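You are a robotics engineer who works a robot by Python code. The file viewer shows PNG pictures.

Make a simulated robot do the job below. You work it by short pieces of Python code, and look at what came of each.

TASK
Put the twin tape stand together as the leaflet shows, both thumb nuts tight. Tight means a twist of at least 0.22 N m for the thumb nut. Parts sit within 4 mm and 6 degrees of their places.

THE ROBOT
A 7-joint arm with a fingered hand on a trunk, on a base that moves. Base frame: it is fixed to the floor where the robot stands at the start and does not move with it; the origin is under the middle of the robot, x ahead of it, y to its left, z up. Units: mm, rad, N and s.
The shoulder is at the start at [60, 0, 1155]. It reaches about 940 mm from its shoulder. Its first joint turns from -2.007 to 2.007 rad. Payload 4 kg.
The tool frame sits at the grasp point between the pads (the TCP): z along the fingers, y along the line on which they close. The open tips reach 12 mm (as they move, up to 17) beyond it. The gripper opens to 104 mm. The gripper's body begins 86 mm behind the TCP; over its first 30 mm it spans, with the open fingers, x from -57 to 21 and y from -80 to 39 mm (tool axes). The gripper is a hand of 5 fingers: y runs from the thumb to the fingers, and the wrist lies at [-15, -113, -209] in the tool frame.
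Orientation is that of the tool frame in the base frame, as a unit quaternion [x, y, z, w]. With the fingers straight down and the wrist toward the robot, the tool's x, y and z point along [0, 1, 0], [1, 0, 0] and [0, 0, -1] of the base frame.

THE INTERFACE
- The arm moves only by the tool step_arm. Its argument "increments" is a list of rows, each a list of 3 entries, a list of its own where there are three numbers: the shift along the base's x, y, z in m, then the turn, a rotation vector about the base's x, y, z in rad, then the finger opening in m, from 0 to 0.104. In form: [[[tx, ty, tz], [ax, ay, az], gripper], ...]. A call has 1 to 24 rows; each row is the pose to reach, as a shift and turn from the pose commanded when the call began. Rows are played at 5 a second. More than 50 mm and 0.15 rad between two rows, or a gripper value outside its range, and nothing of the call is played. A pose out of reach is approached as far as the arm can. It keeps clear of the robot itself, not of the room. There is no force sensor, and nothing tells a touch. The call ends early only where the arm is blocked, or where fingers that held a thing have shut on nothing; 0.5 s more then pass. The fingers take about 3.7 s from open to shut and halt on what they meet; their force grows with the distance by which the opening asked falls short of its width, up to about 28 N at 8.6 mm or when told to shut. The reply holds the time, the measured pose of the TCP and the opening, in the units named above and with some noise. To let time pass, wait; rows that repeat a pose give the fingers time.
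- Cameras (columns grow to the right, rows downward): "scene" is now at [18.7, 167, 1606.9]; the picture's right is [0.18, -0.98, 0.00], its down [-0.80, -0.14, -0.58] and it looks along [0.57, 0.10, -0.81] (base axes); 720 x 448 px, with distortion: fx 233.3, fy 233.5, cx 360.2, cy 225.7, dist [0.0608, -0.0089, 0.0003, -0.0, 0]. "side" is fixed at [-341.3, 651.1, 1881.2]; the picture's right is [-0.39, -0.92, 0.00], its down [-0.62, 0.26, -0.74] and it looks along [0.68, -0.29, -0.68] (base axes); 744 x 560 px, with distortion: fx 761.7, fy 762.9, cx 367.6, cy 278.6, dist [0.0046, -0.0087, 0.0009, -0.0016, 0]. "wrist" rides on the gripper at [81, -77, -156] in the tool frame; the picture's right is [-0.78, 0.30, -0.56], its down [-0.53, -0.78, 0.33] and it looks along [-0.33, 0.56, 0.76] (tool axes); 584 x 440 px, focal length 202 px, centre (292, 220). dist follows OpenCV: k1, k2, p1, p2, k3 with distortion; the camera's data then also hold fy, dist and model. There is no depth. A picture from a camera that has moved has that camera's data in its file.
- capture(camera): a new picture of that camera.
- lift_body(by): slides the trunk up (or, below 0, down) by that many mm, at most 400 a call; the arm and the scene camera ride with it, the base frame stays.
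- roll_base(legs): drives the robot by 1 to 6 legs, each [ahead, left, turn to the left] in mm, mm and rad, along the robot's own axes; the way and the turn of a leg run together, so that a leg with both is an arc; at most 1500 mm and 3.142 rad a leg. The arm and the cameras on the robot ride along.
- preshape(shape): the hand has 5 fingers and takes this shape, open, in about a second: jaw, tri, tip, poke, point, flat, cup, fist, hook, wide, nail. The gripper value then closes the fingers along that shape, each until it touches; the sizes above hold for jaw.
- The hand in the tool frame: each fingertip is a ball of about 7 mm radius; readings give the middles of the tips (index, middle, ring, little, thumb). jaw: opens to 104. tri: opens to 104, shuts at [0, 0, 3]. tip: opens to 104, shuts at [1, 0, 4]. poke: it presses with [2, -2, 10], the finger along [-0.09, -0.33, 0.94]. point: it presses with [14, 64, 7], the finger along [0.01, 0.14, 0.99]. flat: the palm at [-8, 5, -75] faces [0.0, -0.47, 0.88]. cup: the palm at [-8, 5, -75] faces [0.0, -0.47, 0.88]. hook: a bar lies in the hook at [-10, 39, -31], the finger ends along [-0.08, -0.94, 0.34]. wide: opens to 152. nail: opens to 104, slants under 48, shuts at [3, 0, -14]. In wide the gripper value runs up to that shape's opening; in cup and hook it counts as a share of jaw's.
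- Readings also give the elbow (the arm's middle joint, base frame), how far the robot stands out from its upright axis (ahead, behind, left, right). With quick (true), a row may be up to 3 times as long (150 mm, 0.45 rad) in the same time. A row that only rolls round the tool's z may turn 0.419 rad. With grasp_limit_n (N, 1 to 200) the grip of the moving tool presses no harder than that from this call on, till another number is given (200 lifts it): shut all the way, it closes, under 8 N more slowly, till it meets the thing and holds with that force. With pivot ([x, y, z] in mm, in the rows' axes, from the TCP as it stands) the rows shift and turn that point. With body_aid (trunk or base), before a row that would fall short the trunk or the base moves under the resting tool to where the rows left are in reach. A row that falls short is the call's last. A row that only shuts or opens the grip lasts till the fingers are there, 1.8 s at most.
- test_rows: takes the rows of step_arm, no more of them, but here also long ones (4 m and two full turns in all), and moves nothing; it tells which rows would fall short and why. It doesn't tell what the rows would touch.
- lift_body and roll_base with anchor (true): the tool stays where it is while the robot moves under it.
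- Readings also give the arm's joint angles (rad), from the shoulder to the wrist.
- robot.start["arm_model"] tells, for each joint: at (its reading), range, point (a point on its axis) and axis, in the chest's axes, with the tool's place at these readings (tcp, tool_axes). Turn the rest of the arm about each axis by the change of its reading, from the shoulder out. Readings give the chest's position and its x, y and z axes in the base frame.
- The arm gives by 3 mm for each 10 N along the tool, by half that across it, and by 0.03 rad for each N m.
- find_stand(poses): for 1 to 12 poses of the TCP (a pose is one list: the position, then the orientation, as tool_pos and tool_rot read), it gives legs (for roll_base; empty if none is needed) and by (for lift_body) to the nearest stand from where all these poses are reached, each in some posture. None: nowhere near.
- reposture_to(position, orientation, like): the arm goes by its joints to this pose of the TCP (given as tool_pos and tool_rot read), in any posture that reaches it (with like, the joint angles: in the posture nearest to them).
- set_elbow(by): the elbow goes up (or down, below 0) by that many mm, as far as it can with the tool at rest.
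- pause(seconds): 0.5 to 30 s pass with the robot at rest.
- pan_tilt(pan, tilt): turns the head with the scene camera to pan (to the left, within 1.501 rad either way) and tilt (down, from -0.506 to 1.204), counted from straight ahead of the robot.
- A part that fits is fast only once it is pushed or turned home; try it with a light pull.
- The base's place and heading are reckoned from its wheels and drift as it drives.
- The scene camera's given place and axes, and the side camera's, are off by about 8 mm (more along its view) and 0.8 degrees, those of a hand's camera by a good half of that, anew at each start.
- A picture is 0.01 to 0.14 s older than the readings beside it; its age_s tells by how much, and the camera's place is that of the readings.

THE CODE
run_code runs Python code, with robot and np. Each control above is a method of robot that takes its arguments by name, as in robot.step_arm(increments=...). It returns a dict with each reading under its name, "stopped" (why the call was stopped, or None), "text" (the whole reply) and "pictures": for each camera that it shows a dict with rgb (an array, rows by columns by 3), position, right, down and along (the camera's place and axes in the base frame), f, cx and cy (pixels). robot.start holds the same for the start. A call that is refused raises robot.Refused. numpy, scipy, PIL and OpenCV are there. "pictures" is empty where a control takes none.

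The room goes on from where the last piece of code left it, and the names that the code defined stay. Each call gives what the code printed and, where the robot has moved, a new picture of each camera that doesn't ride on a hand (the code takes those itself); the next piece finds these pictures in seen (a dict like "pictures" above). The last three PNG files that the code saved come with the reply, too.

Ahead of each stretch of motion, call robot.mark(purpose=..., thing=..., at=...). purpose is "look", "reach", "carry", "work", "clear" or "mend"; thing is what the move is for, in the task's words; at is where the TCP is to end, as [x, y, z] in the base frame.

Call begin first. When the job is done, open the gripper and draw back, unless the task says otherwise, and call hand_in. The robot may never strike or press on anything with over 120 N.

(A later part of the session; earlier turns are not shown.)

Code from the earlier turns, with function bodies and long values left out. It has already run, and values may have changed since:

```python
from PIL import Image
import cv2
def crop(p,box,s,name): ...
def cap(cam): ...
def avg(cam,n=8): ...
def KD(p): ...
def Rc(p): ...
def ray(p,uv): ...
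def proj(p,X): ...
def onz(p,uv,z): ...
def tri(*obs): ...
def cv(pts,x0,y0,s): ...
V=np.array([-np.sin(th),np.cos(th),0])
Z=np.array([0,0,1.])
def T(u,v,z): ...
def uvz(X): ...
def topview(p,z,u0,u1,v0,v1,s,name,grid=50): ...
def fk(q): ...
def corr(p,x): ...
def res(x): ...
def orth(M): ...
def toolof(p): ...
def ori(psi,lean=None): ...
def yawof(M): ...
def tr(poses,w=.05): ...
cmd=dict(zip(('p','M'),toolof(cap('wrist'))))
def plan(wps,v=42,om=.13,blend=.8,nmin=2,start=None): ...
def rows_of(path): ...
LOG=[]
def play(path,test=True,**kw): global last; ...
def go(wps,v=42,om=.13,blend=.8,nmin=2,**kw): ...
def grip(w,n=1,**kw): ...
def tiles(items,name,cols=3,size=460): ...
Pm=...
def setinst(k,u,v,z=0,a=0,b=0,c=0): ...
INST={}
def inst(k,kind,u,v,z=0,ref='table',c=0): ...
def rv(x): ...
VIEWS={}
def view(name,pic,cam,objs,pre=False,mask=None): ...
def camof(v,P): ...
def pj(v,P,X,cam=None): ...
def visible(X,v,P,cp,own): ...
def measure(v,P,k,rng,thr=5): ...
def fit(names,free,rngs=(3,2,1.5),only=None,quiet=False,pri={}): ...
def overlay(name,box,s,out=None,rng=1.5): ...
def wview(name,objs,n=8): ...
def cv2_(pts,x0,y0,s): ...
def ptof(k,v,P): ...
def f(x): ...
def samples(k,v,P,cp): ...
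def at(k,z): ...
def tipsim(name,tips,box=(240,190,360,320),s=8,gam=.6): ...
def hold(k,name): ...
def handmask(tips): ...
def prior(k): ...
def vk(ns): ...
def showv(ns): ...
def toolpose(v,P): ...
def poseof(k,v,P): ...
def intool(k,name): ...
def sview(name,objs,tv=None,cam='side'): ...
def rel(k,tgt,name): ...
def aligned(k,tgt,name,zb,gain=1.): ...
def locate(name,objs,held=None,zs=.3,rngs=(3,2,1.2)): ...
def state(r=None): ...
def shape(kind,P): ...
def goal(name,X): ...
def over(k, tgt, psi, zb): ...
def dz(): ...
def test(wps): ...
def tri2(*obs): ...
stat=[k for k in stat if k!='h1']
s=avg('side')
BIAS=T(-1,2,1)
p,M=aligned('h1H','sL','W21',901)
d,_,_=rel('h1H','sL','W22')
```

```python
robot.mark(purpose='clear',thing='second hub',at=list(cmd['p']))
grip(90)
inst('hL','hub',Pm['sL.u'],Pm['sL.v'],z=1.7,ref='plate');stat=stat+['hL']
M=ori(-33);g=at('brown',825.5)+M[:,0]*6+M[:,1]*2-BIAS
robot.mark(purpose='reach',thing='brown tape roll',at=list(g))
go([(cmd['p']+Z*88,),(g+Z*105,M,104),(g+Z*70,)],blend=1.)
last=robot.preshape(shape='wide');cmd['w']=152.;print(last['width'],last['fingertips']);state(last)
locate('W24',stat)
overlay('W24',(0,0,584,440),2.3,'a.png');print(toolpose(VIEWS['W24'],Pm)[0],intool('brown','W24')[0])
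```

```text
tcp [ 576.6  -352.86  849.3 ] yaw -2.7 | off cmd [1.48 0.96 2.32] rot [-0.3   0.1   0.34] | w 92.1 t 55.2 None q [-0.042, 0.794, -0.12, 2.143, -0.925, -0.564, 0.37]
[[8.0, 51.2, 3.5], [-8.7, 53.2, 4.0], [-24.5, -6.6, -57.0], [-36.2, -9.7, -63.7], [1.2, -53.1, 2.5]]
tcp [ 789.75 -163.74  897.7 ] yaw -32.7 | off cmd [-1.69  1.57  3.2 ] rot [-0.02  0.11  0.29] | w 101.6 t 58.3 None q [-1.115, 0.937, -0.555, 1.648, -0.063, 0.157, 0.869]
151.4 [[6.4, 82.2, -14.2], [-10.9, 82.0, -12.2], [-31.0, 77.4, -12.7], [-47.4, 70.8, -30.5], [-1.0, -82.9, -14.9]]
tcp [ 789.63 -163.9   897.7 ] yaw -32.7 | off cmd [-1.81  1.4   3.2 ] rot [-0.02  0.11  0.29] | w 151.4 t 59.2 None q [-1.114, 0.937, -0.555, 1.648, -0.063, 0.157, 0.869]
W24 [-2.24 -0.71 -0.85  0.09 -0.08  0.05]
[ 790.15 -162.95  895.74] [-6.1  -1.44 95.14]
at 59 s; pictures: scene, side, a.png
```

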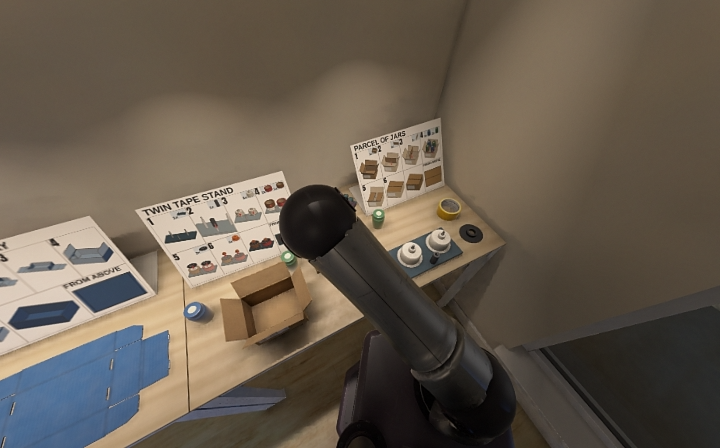

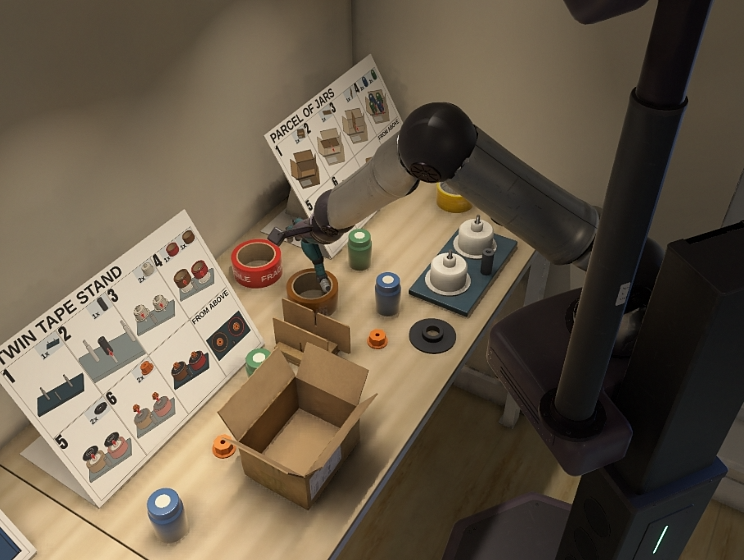

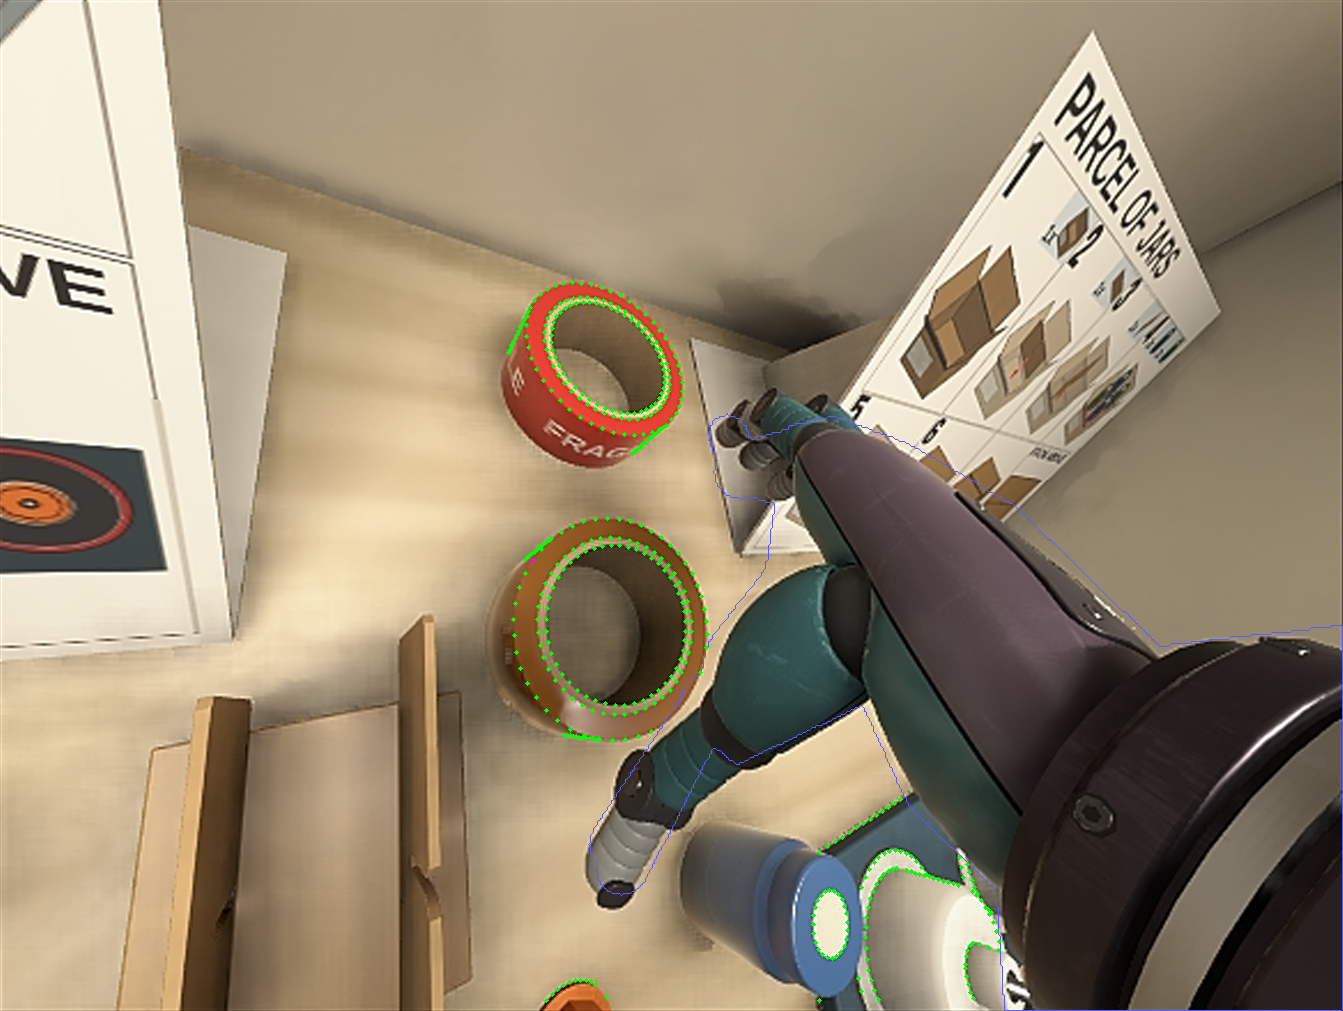

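```python
def vray(n,uv):
    v=VIEWS[n];p,Rm=camof(v,Pm);q=v['pic'];K,D=KD(q);x=cv2.undistortPoints(np.array([[uv]],float)+.5,K,D)[0,0];return p,Rm.T@[x[0],x[1],1]
def vz(n,uv,z):
    p,d=vray(n,uv);return p+d*(z-p[2])/d[2]
def toolx(n,uv,x=0):
    p,d=vray(n,uv);tp,tM=toolpose(VIEWS[n],Pm);p=tM.T@(p-tp);d=tM.T@d;return p+d*(x-p[0])/d[0]
print('jaw104 thumb',[toolx('W1',np.array(a)/2.4,x) for a,x in(((640,797),0),((657,768),10),((752,738),0))])
print('wide thumb',[toolx('W24',np.array(a)/2.3,x) for a,x in(((610,875),0),((634,782),10),((740,722),0))])
print('jaw104 index',[toolx('W1',np.array(a)/2.4,x) for a,x in(((722,508),6),((729,494),13),((759,484),15),((850,455),18))])
print('wall',vz('W24',np.array((180,147))/2.3,800.6),vz('W24',np.array((500,265))/2.3,800.6))
print('divider',vz('W24',np.array((433,616))/2.3,880),vz('W24',np.array((441,1005))/2.3,880),'block',vz('W24',np.array((460,691))/2.3,820),vz('W24',np.array((472,978))/2.3,820))
fit(['W24','W21','W17','S0'],['red.u','red.v','brown.u','brown.v','t.r','t.h','t.ri','t.rc','b.r','b.h'],only=['red','brown'],rngs=(1.5,1.2))
```

```text
jaw104 thumb [array([  0.  , -63.18,  -3.02]), array([ 10.  , -57.19, -25.9 ]), array([  0.  , -45.34, -50.37])]
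wide thumb [array([  0.  , -88.4 , -21.11]), array([ 10.  , -67.89, -35.76]), array([  0.  , -48.91, -59.15])]
jaw104 index [array([ 6.  , 51.79, -0.52]), array([ 13.  ,  46.37, -16.77]), array([ 15.  ,  37.05, -40.94]), array([ 18.  ,  19.86, -86.73])]
wall [1041.56   14.98  800.6 ] [1032.37 -137.65  800.6 ]
divider [791.88 -80.43 880.  ] [690.68 -80.43 880.  ] block [766.59 -99.45 820.  ] [ 665.85 -100.07  820.  ]
n 1337 cost/n 0.140 red.u=939.54±0.13 red.v=-184.69±0.08 brown.u=785.50±0.07 brown.v=-167.22±0.06 t.r=51.61±0.09 t.h=47.19±0.11 t.ri=37.78±0.06 t.rc=41.39±0.06 b.r=51.72±0.07 b.h=47.31±0.08
at 59 s; pictures: none, as the robot has not moved
```

```python
def graspgoal(k,name,z,ox,oy):
    tM=toolpose(VIEWS[name],Pm)[1];return goal(name,np.array([Pm[k+'.u'],Pm[k+'.v'],z])-tM[:,0]*ox-tM[:,1]*oy)
g=graspgoal('brown','W24',840,-5,-3)
go([(np.r_[g[:2],g[2]+25],None,132),(g,None,126)],v=14)
print(last['fingertips'])
locate('W25',stat);hold('brown','W25')
grip(90,grasp_limit_n=22)
stat=[k for k in stat if k!='brown']
locate('W26',stat,'brownH')
Image.fromarray(np.hstack([overlay('W25',(180,160,380,370),4.5),overlay('W26',(180,160,380,370),4.5)])).save('a.png')
```

```text
tcp [ 792.47 -165.61  840.9 ] yaw -32.7 | off cmd [0.46 1.39 2.15] rot [-0.02  0.11  0.29] | w 126.7 t 61.1 None q [-1.103, 1.077, -0.545, 1.607, -0.03, 0.073, 0.901]
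[[6.0, 68.9, -4.6], [-10.5, 70.2, -2.7], [-27.7, 71.4, -6.4], [-42.1, 67.0, -27.1], [0.0, -71.1, -3.4]]
W25 [-2.   -0.81 -0.19  0.08  0.01  0.05]
expected in tool [-5.13 -4.   39.05]
tcp [ 792.48 -164.75  842.  ] yaw -32.7 | off cmd [0.47 2.25 3.25] rot [-0.02  0.11  0.29] | w 98.0 t 62.5 None q [-1.101, 1.075, -0.545, 1.607, -0.031, 0.075, 0.901]
[[6.5, 58.8, 3.0], [-10.9, 56.3, 4.0], [-27.0, 53.4, -0.1], [-42.9, 53.0, -16.7], [-0.1, -58.1, 2.0]]
W26 [-0.56 -0.77 -0.83  0.06 -0.    0.08]
n 90 cost/n 0.129 brownH.u=-4.69±0.32 brownH.v=-2.85±0.40 brownH.z=39.06±0.29 brownH.a=0.17°±0.37 brownH.b=0.40°±0.33
at 63 s; pictures: scene, side, a.png
```

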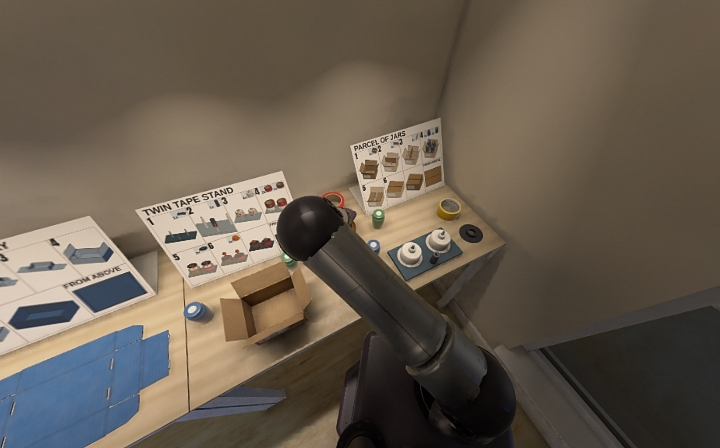

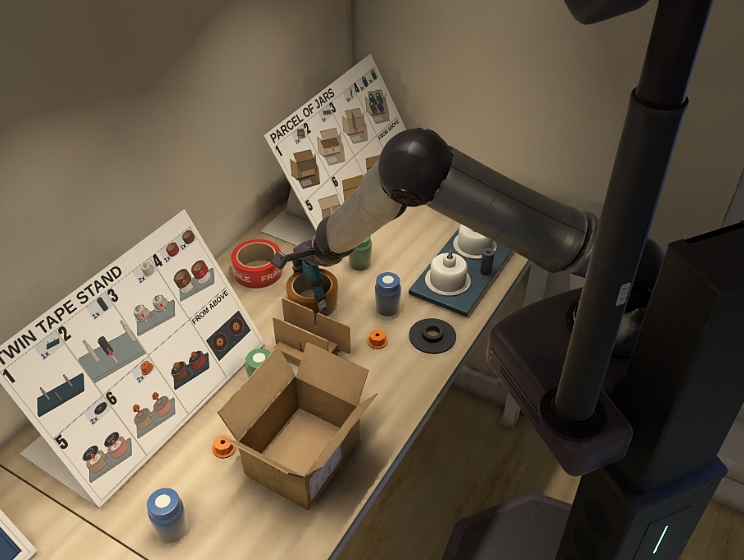

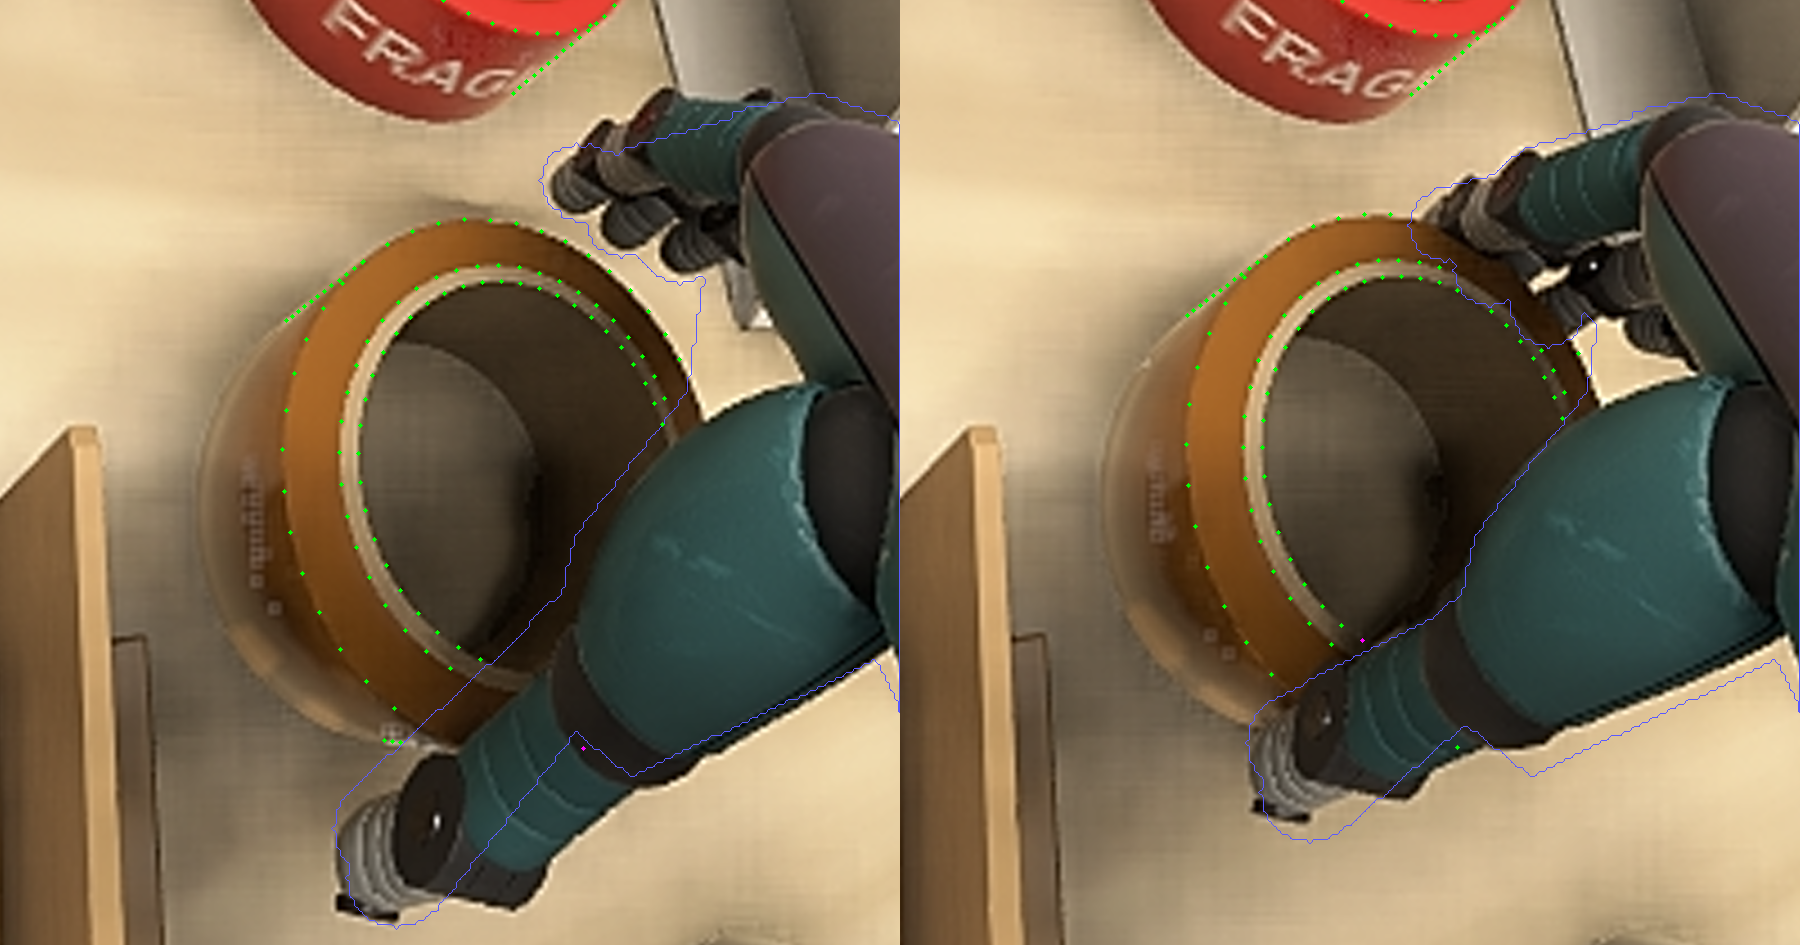

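```python
_shape2=shape
def shape(kind,P):
    if kind in('red','brown'):return [(P['b.r'],0,P['b.h'],'tbs')],[(P['t.ri'],P['b.h']),(P['t.rc'],P['b.h']),(P['t.ri'],0)]
    return _shape2(kind,P)
def visible(X,v,P,cp,own):
    ok=np.ones(len(X),bool)
    for k in v['objs']:
        if k=='pl':continue
        o,M=poseof(k,v,P);x=(X-o)@M;d=(cp-o)@M-x;m=-.25 if k==own else 1.;kind=INST[k][0]
        ri={'red':P['t.ri'],'brown':P['t.ri'],'disc':P['d.ri']}.get(kind)
        for r,z0,z1,_ in shape(kind,P)[0]:
            t0=np.clip((z0+.2-x[:,2])/d[:,2],0,1);t1=np.clip((z1-.2-x[:,2])/d[:,2],0,1)
            t=np.clip(-(x[:,:2]*d[:,:2]).sum(1)/(d[:,:2]**2).sum(1),t0,t1);rad=lambda t:np.linalg.norm(x[:,:2]+t[:,None]*d[:,:2],axis=1)
            b=(t1>t0)&(rad(t)<r+m)
            if ri:b&=np.maximum(rad(t0),rad(t1))>ri-m
            ok&=~b
    return ok
fit(['W26'],['brownH.'+a for a in 'uvzab'],only=['brownH'])
p,M=over('brownH','sL',0,870)
robot.mark(purpose='carry',thing='brown tape roll',at=list(p-Z*50))
go([(cmd['p']+Z*20,)],v=12)
locate('W27',stat,'brownH',zs=2);print(last['fingertips'])
overlay('W27',(180,160,380,370),4.5,'a.png')
assert abs(Pm['brownH.z']-39)<2 and abs(Pm['brownH.a'])<.06 and abs(Pm['brownH.b'])<.06
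p,M=over('brownH','sL',0,872);p=p-BIAS
go([(cmd['p']+Z*100,),(p+Z*52,M),(p+Z*25,),(p,)],blend=.8,v=36)
locate('W28',stat,'brownH',zs=2);rel('brownH','hL','W28')
overlay('W28',(40,60,460,420),3,'b.png')
```

```text
n 129 cost/n 0.121 brownH.u=-4.93±0.21 brownH.v=-2.42±0.23 brownH.z=39.54±0.37 brownH.a=0.01°±0.18 brownH.b=0.29°±0.20
tcp [ 791.93 -165.33  861.1 ] yaw -32.7 | off cmd [-0.09  1.66  2.35] rot [-0.02  0.11  0.29] | w 99.1 t 64.0 None q [-1.107, 1.026, -0.548, 1.623, -0.038, 0.101, 0.887]
W27 [-1.44 -0.68 -1.34  0.08 -0.    0.04]
n 131 cost/n 0.106 brownH.u=-3.53±0.18 brownH.v=-1.30±0.22 brownH.z=39.98±0.35 brownH.a=-0.52°±0.19 brownH.b=2.16°±0.18
[[5.7, 57.5, 3.1], [-10.9, 56.3, 4.0], [-28.3, 52.5, -0.4], [-42.9, 53.0, -16.7], [-0.1, -57.3, 2.7]]
tcp [ 574.39 -346.41  911.8 ] yaw 0.0 | off cmd [0.72 0.12 0.99] rot [0.01 0.18 0.05] | w 101.8 t 67.5 None q [0.351, 0.602, 0.353, 2.197, -0.96, -0.234, 0.241]
W28 [-2.38 -2.08 -0.89  0.07 -0.07 -0.02]
n 134 cost/n 0.112 brownH.u=-3.61±0.18 brownH.v=-1.37±0.24 brownH.z=40.24±0.34 brownH.a=-0.62°±0.18 brownH.b=2.24°±0.16
brownH bottom [ 570.67 -349.27  871.1 ] target-bottom [  0.35  -0.3  -54.29] lean(deg,u,v) [0.02 0.  ] true tcp [ 572.48 -344.09  911.15]
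at 67 s; pictures: scene, side, a.png, b.png
```

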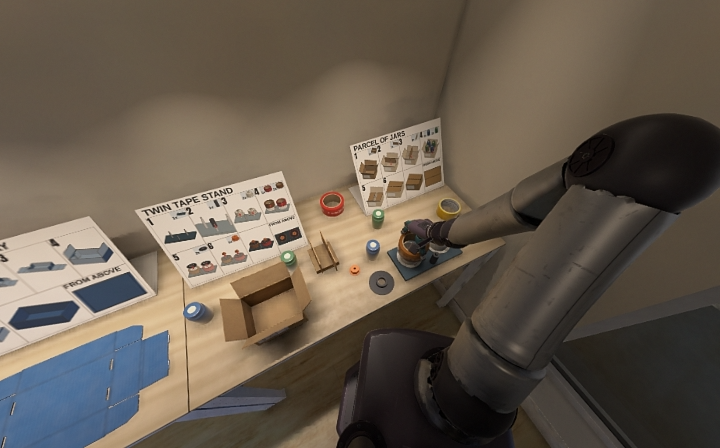

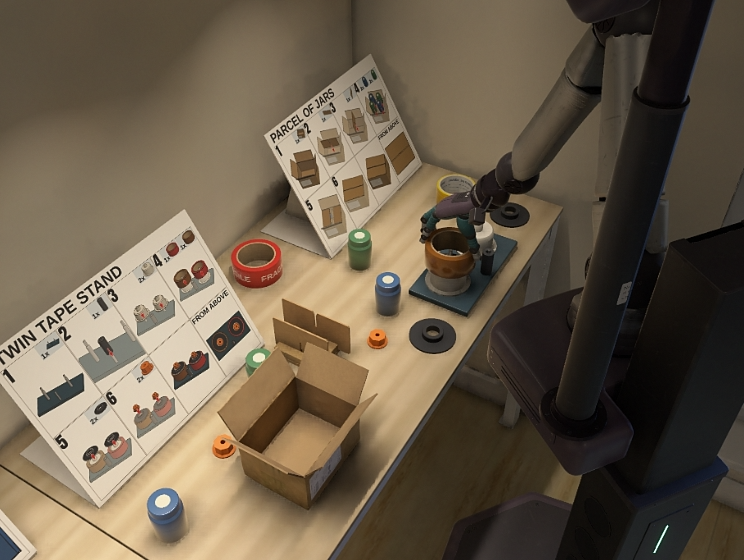

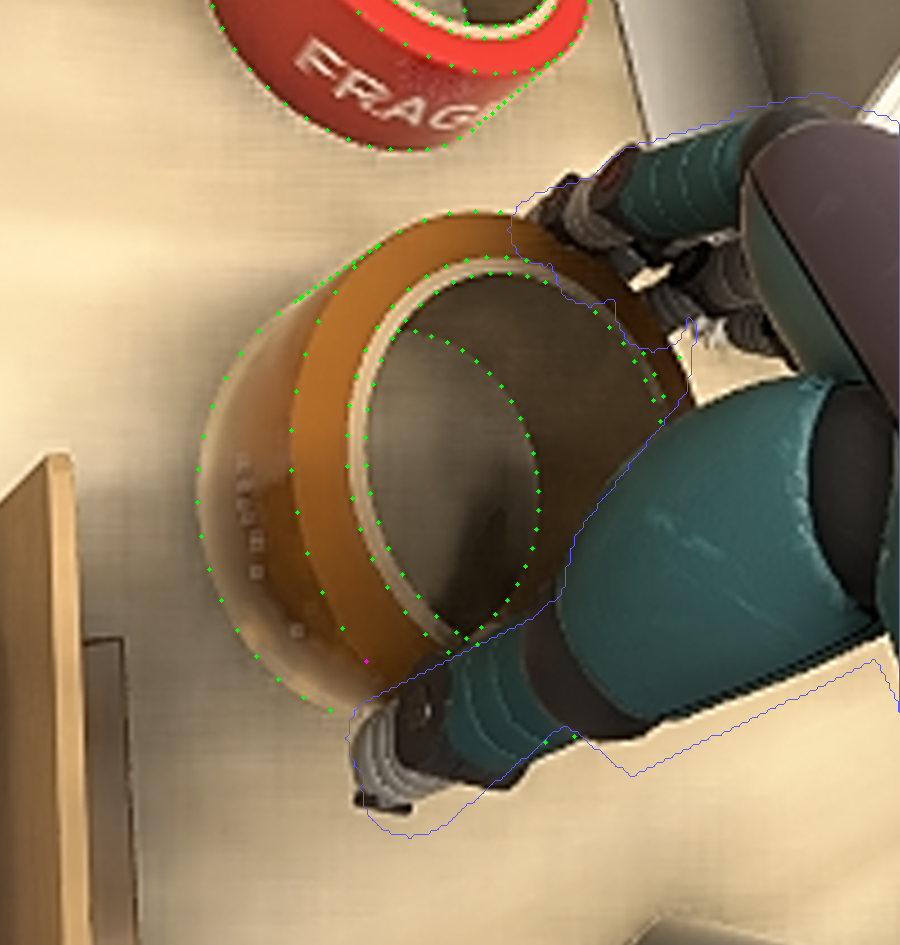

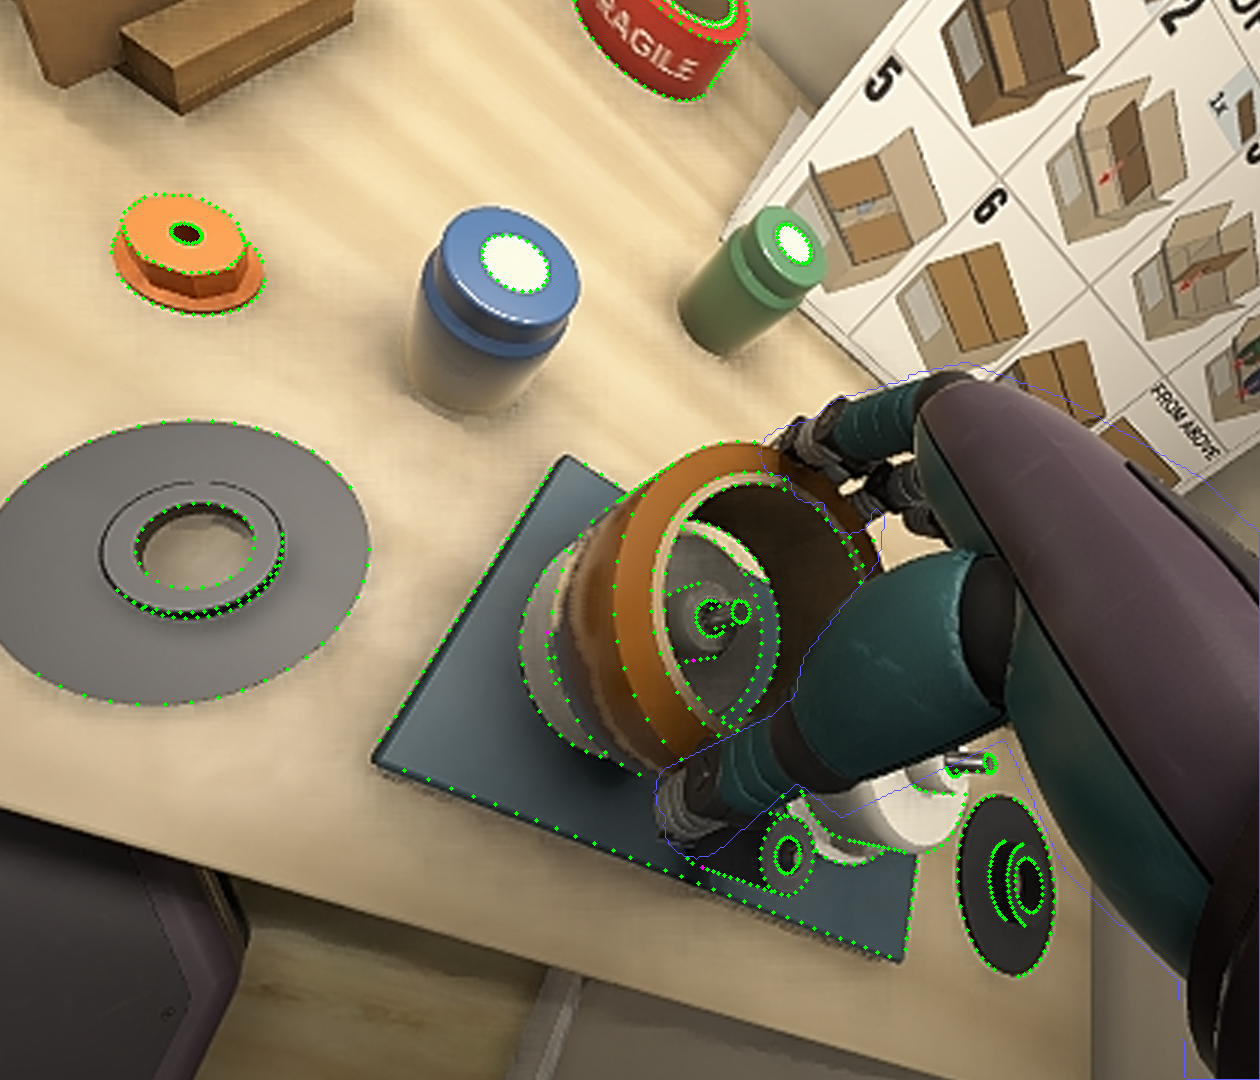

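```python
p,M=aligned('brownH','hL','W28',851)
go([(p,M)],v=7)
locate('W29',stat,'brownH',zs=2);d,_,o=rel('brownH','hL','W29')
overlay('W29',(140,120,420,400),4,'a.png')
if abs(o[2]-851)<2.5:
    go([(cmd['p']+T(0,0,818.5-o[2]),)],v=10)
    locate('W30',stat,'brownH',zs=2);rel('brownH','hL','W30')
    overlay('W30',(140,120,420,400),4,'a.png')
```

```text
brownH bottom [ 570.67 -349.27  871.1 ] target-bottom [  0.35  -0.3  -54.29] lean(deg,u,v) [0.02 0.  ] true tcp [ 572.48 -344.09  911.15]
tcp [ 573.35 -346.64  892.5 ] yaw 0.0 | off cmd [-0.65  0.18  1.79] rot [0.01 0.2  0.05] | w 99.2 t 68.8 None q [0.271, 0.653, 0.262, 2.19, -0.874, -0.297, 0.161]
W29 [-3.11 -0.01 -0.84  0.07 -0.12  0.09]
n 107 cost/n 0.141 brownH.u=-3.54±0.24 brownH.v=-1.77±0.28 brownH.z=40.12±0.36 brownH.a=-0.25°±0.25 brownH.b=2.17°±0.25
brownH bottom [ 569.94 -349.08  851.52] target-bottom [  1.07  -0.48 -34.72] lean(deg,u,v) [0.4  0.14] true tcp [ 572.17 -343.92  891.44]
tcp [ 574.22 -345.79  861.6 ] yaw 0.0 | off cmd [0.22 1.03 3.91] rot [-0.3   0.05  0.06] | w 102.2 t 70.4 None q [0.187, 0.747, 0.166, 2.171, -0.771, -0.389, 0.063]
W30 [-2.82 -0.45 -0.75  0.02 -0.07  0.03]
n 110 cost/n 0.127 brownH.u=-2.94±0.22 brownH.v=-2.04±0.35 brownH.z=39.54±0.41 brownH.a=-0.45°±0.28 brownH.b=2.75°±0.25
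brownH bottom [ 569.74 -348.1   821.24] target-bottom [ 1.27 -1.46 -4.43] lean(deg,u,v) [ 0.06 -0.36] true tcp [ 572.13 -343.52  860.6 ]
at 70 s; pictures: scene, side, a.png
```

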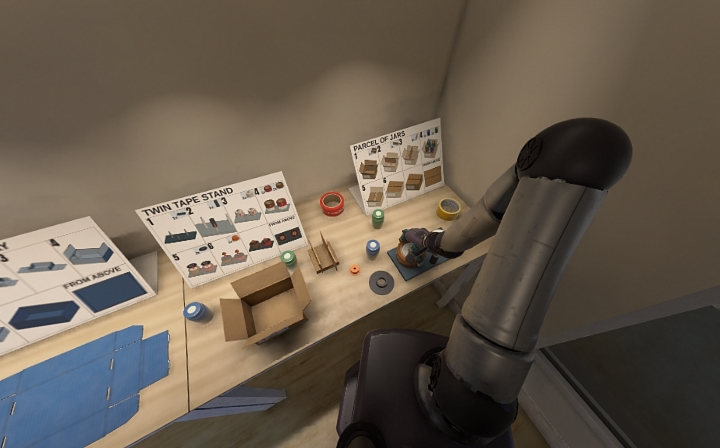

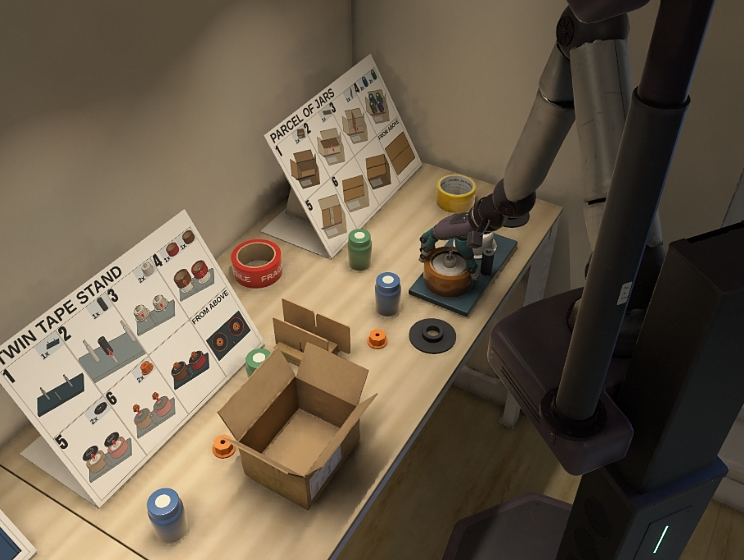

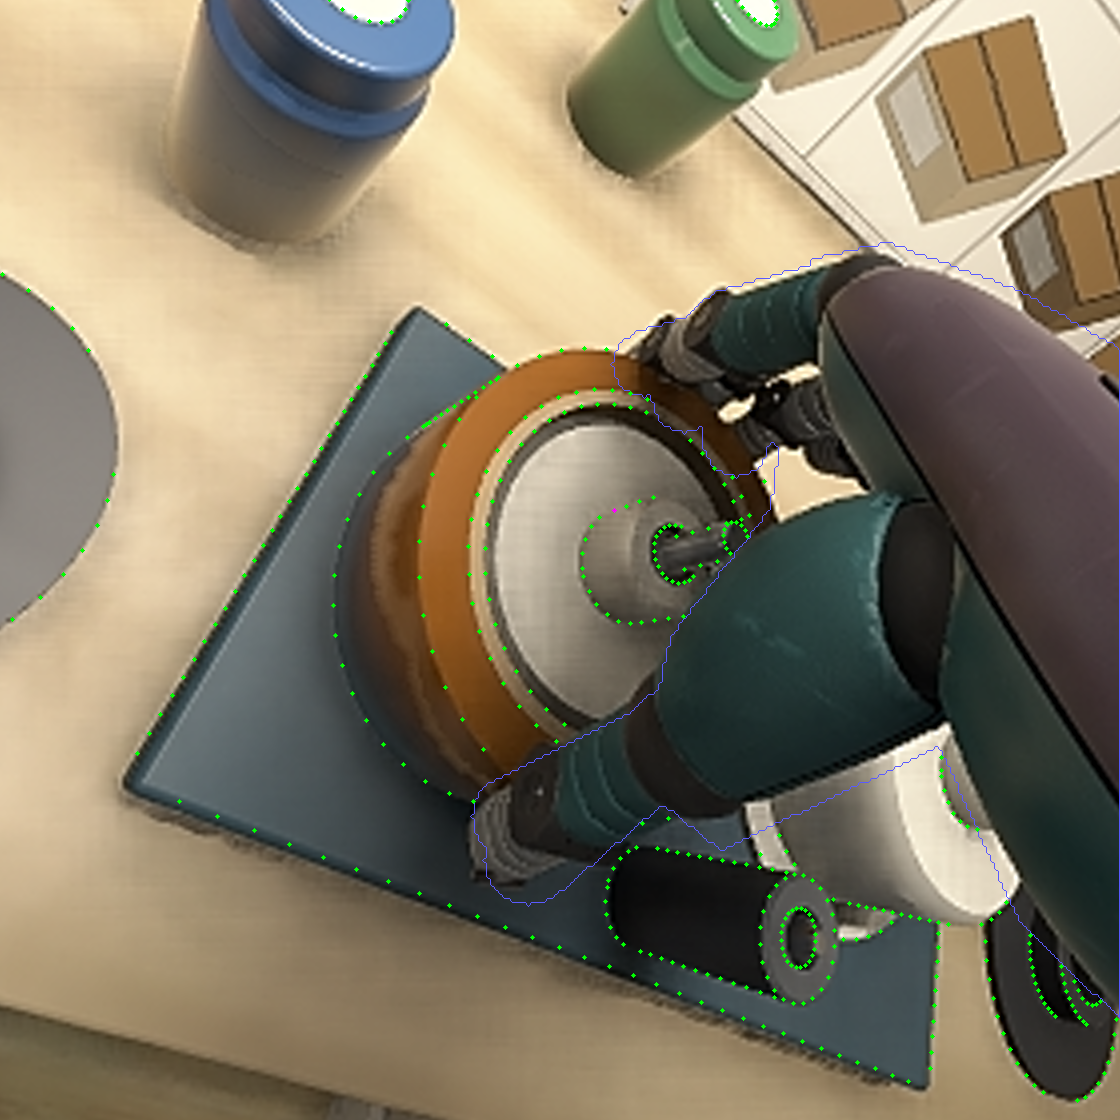

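```python
robot.mark(purpose='clear',thing='brown tape roll',at=list(cmd['p']))
grip(124)
inst('bL','brown',Pm['sL.u'],Pm['sL.v'],z=5.5,ref='plate');stat=stat+['bL']
M=ori(-42);g=at('red',840)+M[:,0]*4+M[:,1]*2-BIAS
robot.mark(purpose='reach',thing='red tape roll',at=list(g))
go([(cmd['p']+Z*75,),(g+Z*85,M),(g+Z*35,)],blend=1.)
locate('W31',stat)
overlay('W31',(0,0,584,440),2.3,'a.png');print(toolpose(VIEWS['W31'],Pm)[0],intool('red','W31')[0])
```

```text
tcp [ 573.72 -345.8   860.6 ] yaw 0.1 | off cmd [-0.28  1.02  2.91] rot [-0.15  0.26  0.15] | w 124.2 t 71.7 None q [0.185, 0.75, 0.164, 2.169, -0.771, -0.389, 0.061]
[[5.7, 67.7, -2.9], [-11.9, 69.0, -2.0], [-28.3, 68.9, -5.1], [-43.1, 66.1, -25.7], [-0.5, -69.5, -3.8]]
tcp [ 943.96 -182.8   876.5 ] yaw -41.9 | off cmd [-0.75  2.26  2.5 ] rot [-0.25  0.2   0.12] | w 124.2 t 75.3 None q [-0.899, 1.306, -0.522, 0.846, -0.021, 0.62, 0.965]
W31 [-1.83  0.34 -1.04 -0.   -0.    0.02]
[ 943.42 -182.58  875.22] [-3.66 -1.6  74.63]
at 75 s; pictures: scene, side, a.png
```

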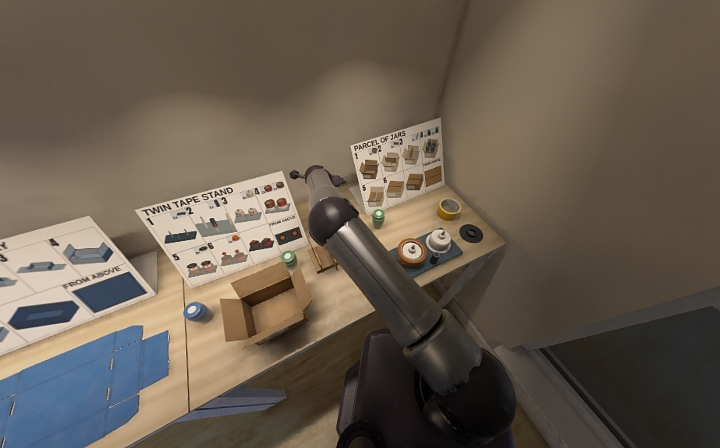

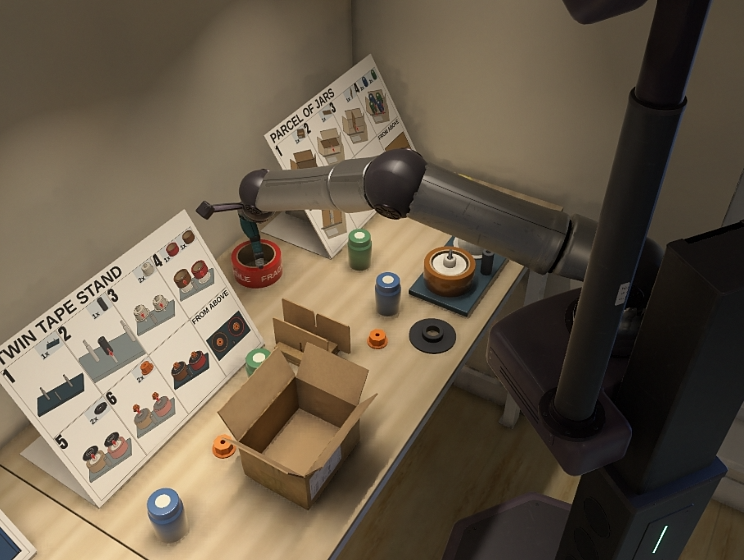

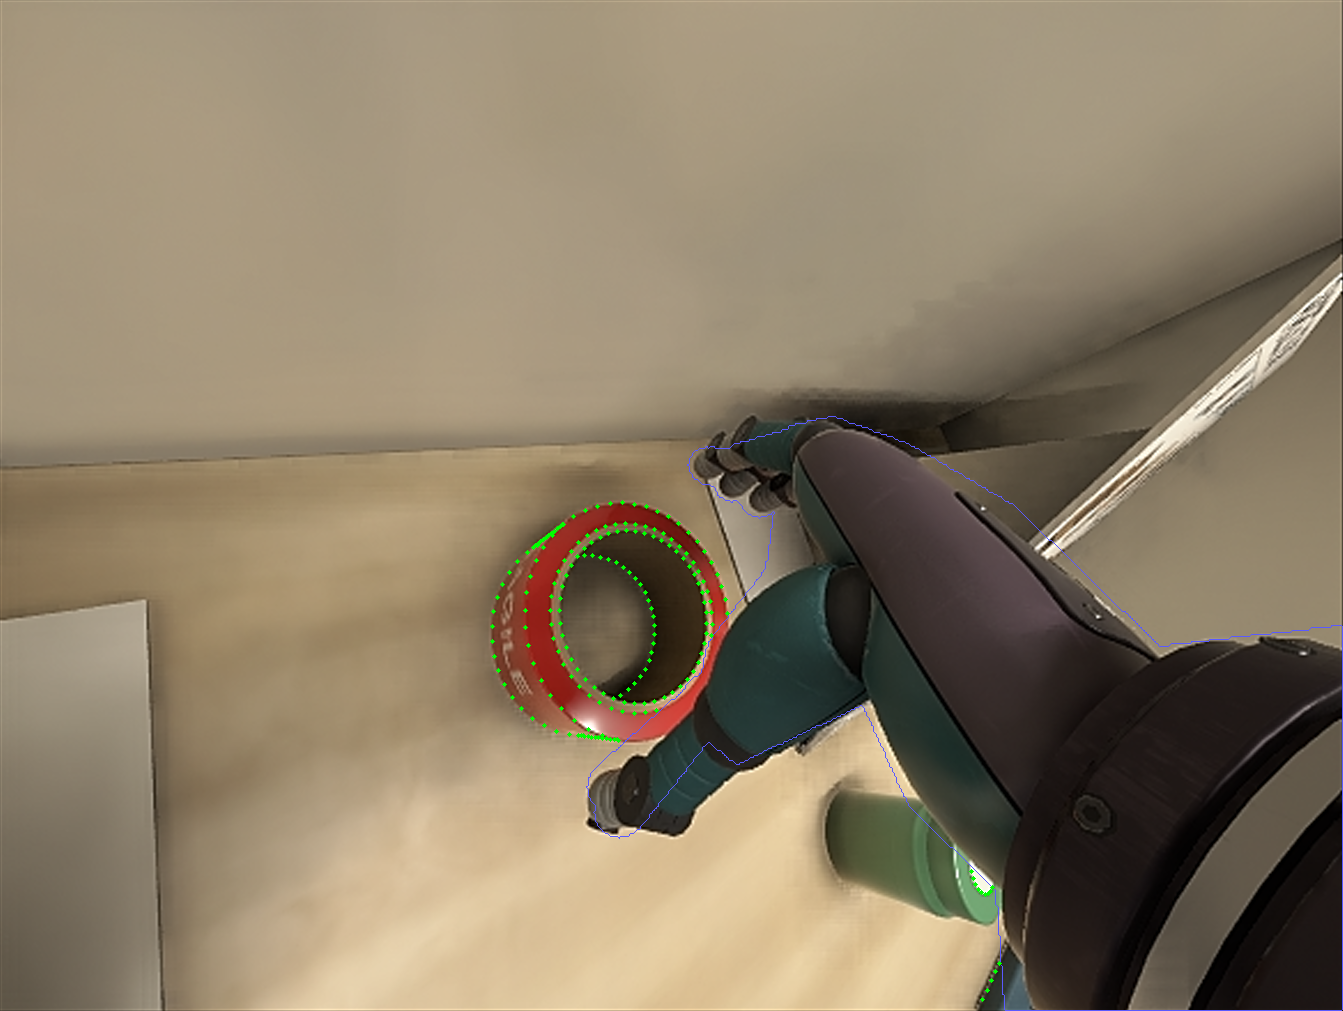

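```python
g=graspgoal('red','W31',839.5,-4.5,-2)
go([(g,)],v=16)
locate('W32',stat);hold('red','W32')
grip(90,grasp_limit_n=22)
stat=[k for k in stat if k!='red']
p,M=over('redH','sR',-3,870)
robot.mark(purpose='carry',thing='red tape roll',at=list(p-Z*50))
go([(cmd['p']+Z*20,)],v=12)
locate('W33',stat,'redH',zs=2);print(last['fingertips'])
overlay('W33',(180,160,380,370),4.5,'a.png')
assert abs(Pm['redH.z']-39.3)<2.2 and abs(Pm['redH.a'])<.07 and abs(Pm['redH.b'])<.07
p,M=over('redH','sR',-3,872);p=p-BIAS
go([(cmd['p']+T(-20,0,50),),(T(790,-210,955),ori(-30)),(p+Z*52,M),(p,)],blend=.8,v=36)
locate('W34',stat,'redH',zs=2);rel('redH','hR','W34')
overlay('W34',(0,60,420,420),3,'b.png')
```

```text
tcp [ 945.57 -183.48  839.2 ] yaw -41.9 | off cmd [0.24 1.68 0.94] rot [-0.24  0.09  0.12] | w 124.2 t 77.1 None q [-0.89, 1.386, -0.527, 0.796, -0.019, 0.595, 0.997]
W32 [-0.94 -0.65  0.14 -0.02 -0.04  0.01]
expected in tool [-5.05 -3.38 38.06]
tcp [ 947.37 -184.92  841.  ] yaw -41.9 | off cmd [2.04 0.24 2.74] rot [-0.24  0.09  0.12] | w 100.3 t 78.5 None q [-0.887, 1.384, -0.525, 0.796, -0.017, 0.595, 0.995]
[[5.6, 58.0, 3.2], [-10.9, 55.5, 3.4], [-28.3, 51.2, -0.2], [-42.5, 50.0, -16.3], [0.1, -59.0, 1.9]]
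tcp [ 946.55 -183.33  860.8 ] yaw -41.8 | off cmd [1.22 1.83 2.54] rot [-0.25  0.2   0.21] | w 100.9 t 80.2 None q [-0.892, 1.344, -0.522, 0.82, -0.021, 0.609, 0.979]
Traceback (most recent call last):
  File "code40", line 10, in <module>
    locate('W33',stat,'redH',zs=2);print(last['fingertips'])
    ~~~~~~^^^^^^^^^^^^^^^^^^^^^^^^
  File "code18", line 8, in locate
    fit([name],vk([name]),only=objs,quiet=True,rngs=rngs);showv([name])
    ~~~^^^^^^^^^^^^^^^^^^^^^^^^^^^^^^^^^^^^^^^^^^^^^^^^^^
  File "code11", line 120, in fit
    s=least_squares(f,[Pm[k] for k in free],x_scale='jac',max_nfev=12,ftol=1e-4);Pm.update(zip(free,s.x))
  File "code11", line 118, in f
    r=np.concatenate(r)/.3;r=np.sign(r)*np.sqrt(np.log1p(r*r))
      ~~~~~~~~~~~~~~^^^
ValueError: need at least one array to concatenate
at 80 s; pictures: scene, side
```

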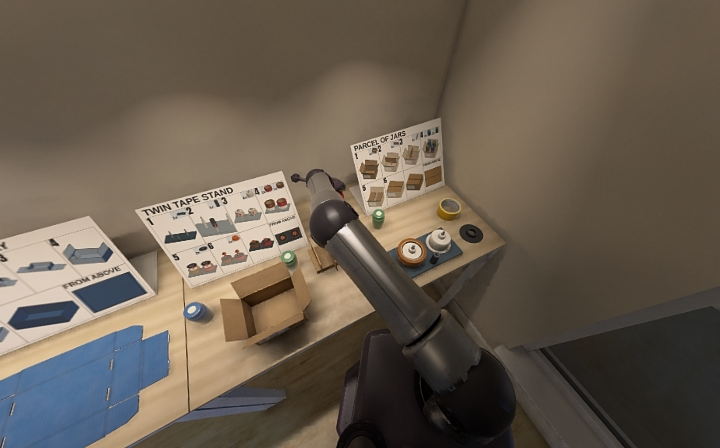

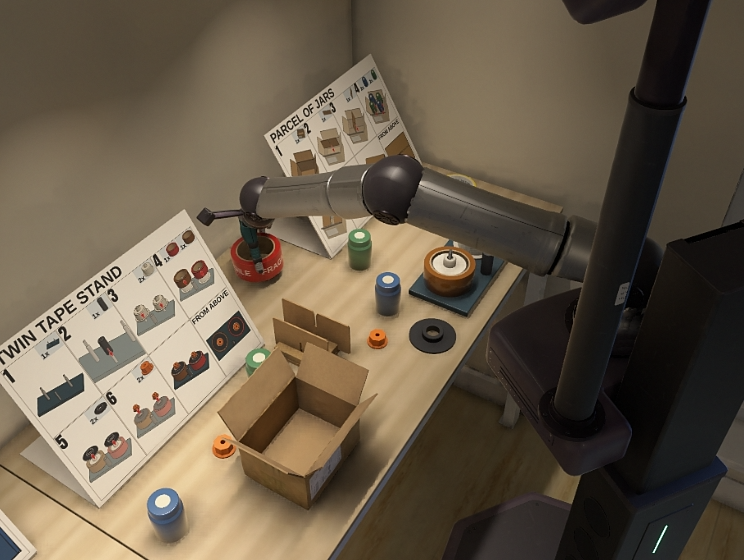

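```python
def locate(name,objs,held=None,zs=.3,rngs=(3,2,1.2)):
    wview(name,objs+([held] if held else []))
    try:fit([name],vk([name]),only=objs,quiet=True,rngs=rngs);showv([name])
    except ValueError:print('no landmarks')
    if held:fit([name],[held+'.'+a for a in ('uvzabc' if INST[held][0]=='nut' else 'uvzab')],only=[held],pri={held+'.z':(Pm[held+'.z'],zs)},rngs=rngs)
locate('W33',stat,'redH',zs=2)
overlay('W33',(180,160,380,370),4.5,'a.png')
assert abs(Pm['redH.z']-39.3)<2.2 and abs(Pm['redH.a'])<.07 and abs(Pm['redH.b'])<.07
p,M=over('redH','sR',-3,872);p=p-BIAS
go([(cmd['p']+T(-20,0,50),),(T(790,-210,955),ori(-30)),(p+Z*52,M),(p,)],blend=.8,v=36)
locate('W34',stat,'redH',zs=2);rel('redH','hR','W34')
overlay('W34',(0,60,420,420),3,'b.png')
```

```text
no landmarks
n 129 cost/n 0.147 redH.u=-8.20±0.19 redH.v=-4.64±0.23 redH.z=39.69±0.33 redH.a=1.04°±0.22 redH.b=-3.28°±0.21
tcp [ 576.26 -479.14  913.9 ] yaw -3.0 | off cmd [-0.7  -1.08  2.73] rot [-0.06  0.17  0.03] | w 101.1 t 85.3 None q [1.038, 1.033, 0.97, 1.852, -0.717, 0.279, -0.415]
W34 [-1.76 -0.43 -0.47  0.02  0.07 -0.13]
n 128 cost/n 0.105 redH.u=-6.97±0.16 redH.v=-4.41±0.23 redH.z=39.44±0.34 redH.a=0.82°±0.18 redH.b=-1.70°±0.16
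redH bottom [ 571.43 -481.33  872.83] target-bottom [  0.71  -0.73 -55.98] lean(deg,u,v) [-0.24 -1.55] true tcp [ 575.43 -476.84  912.67]
at 85 s; pictures: scene, side, a.png, b.png
```

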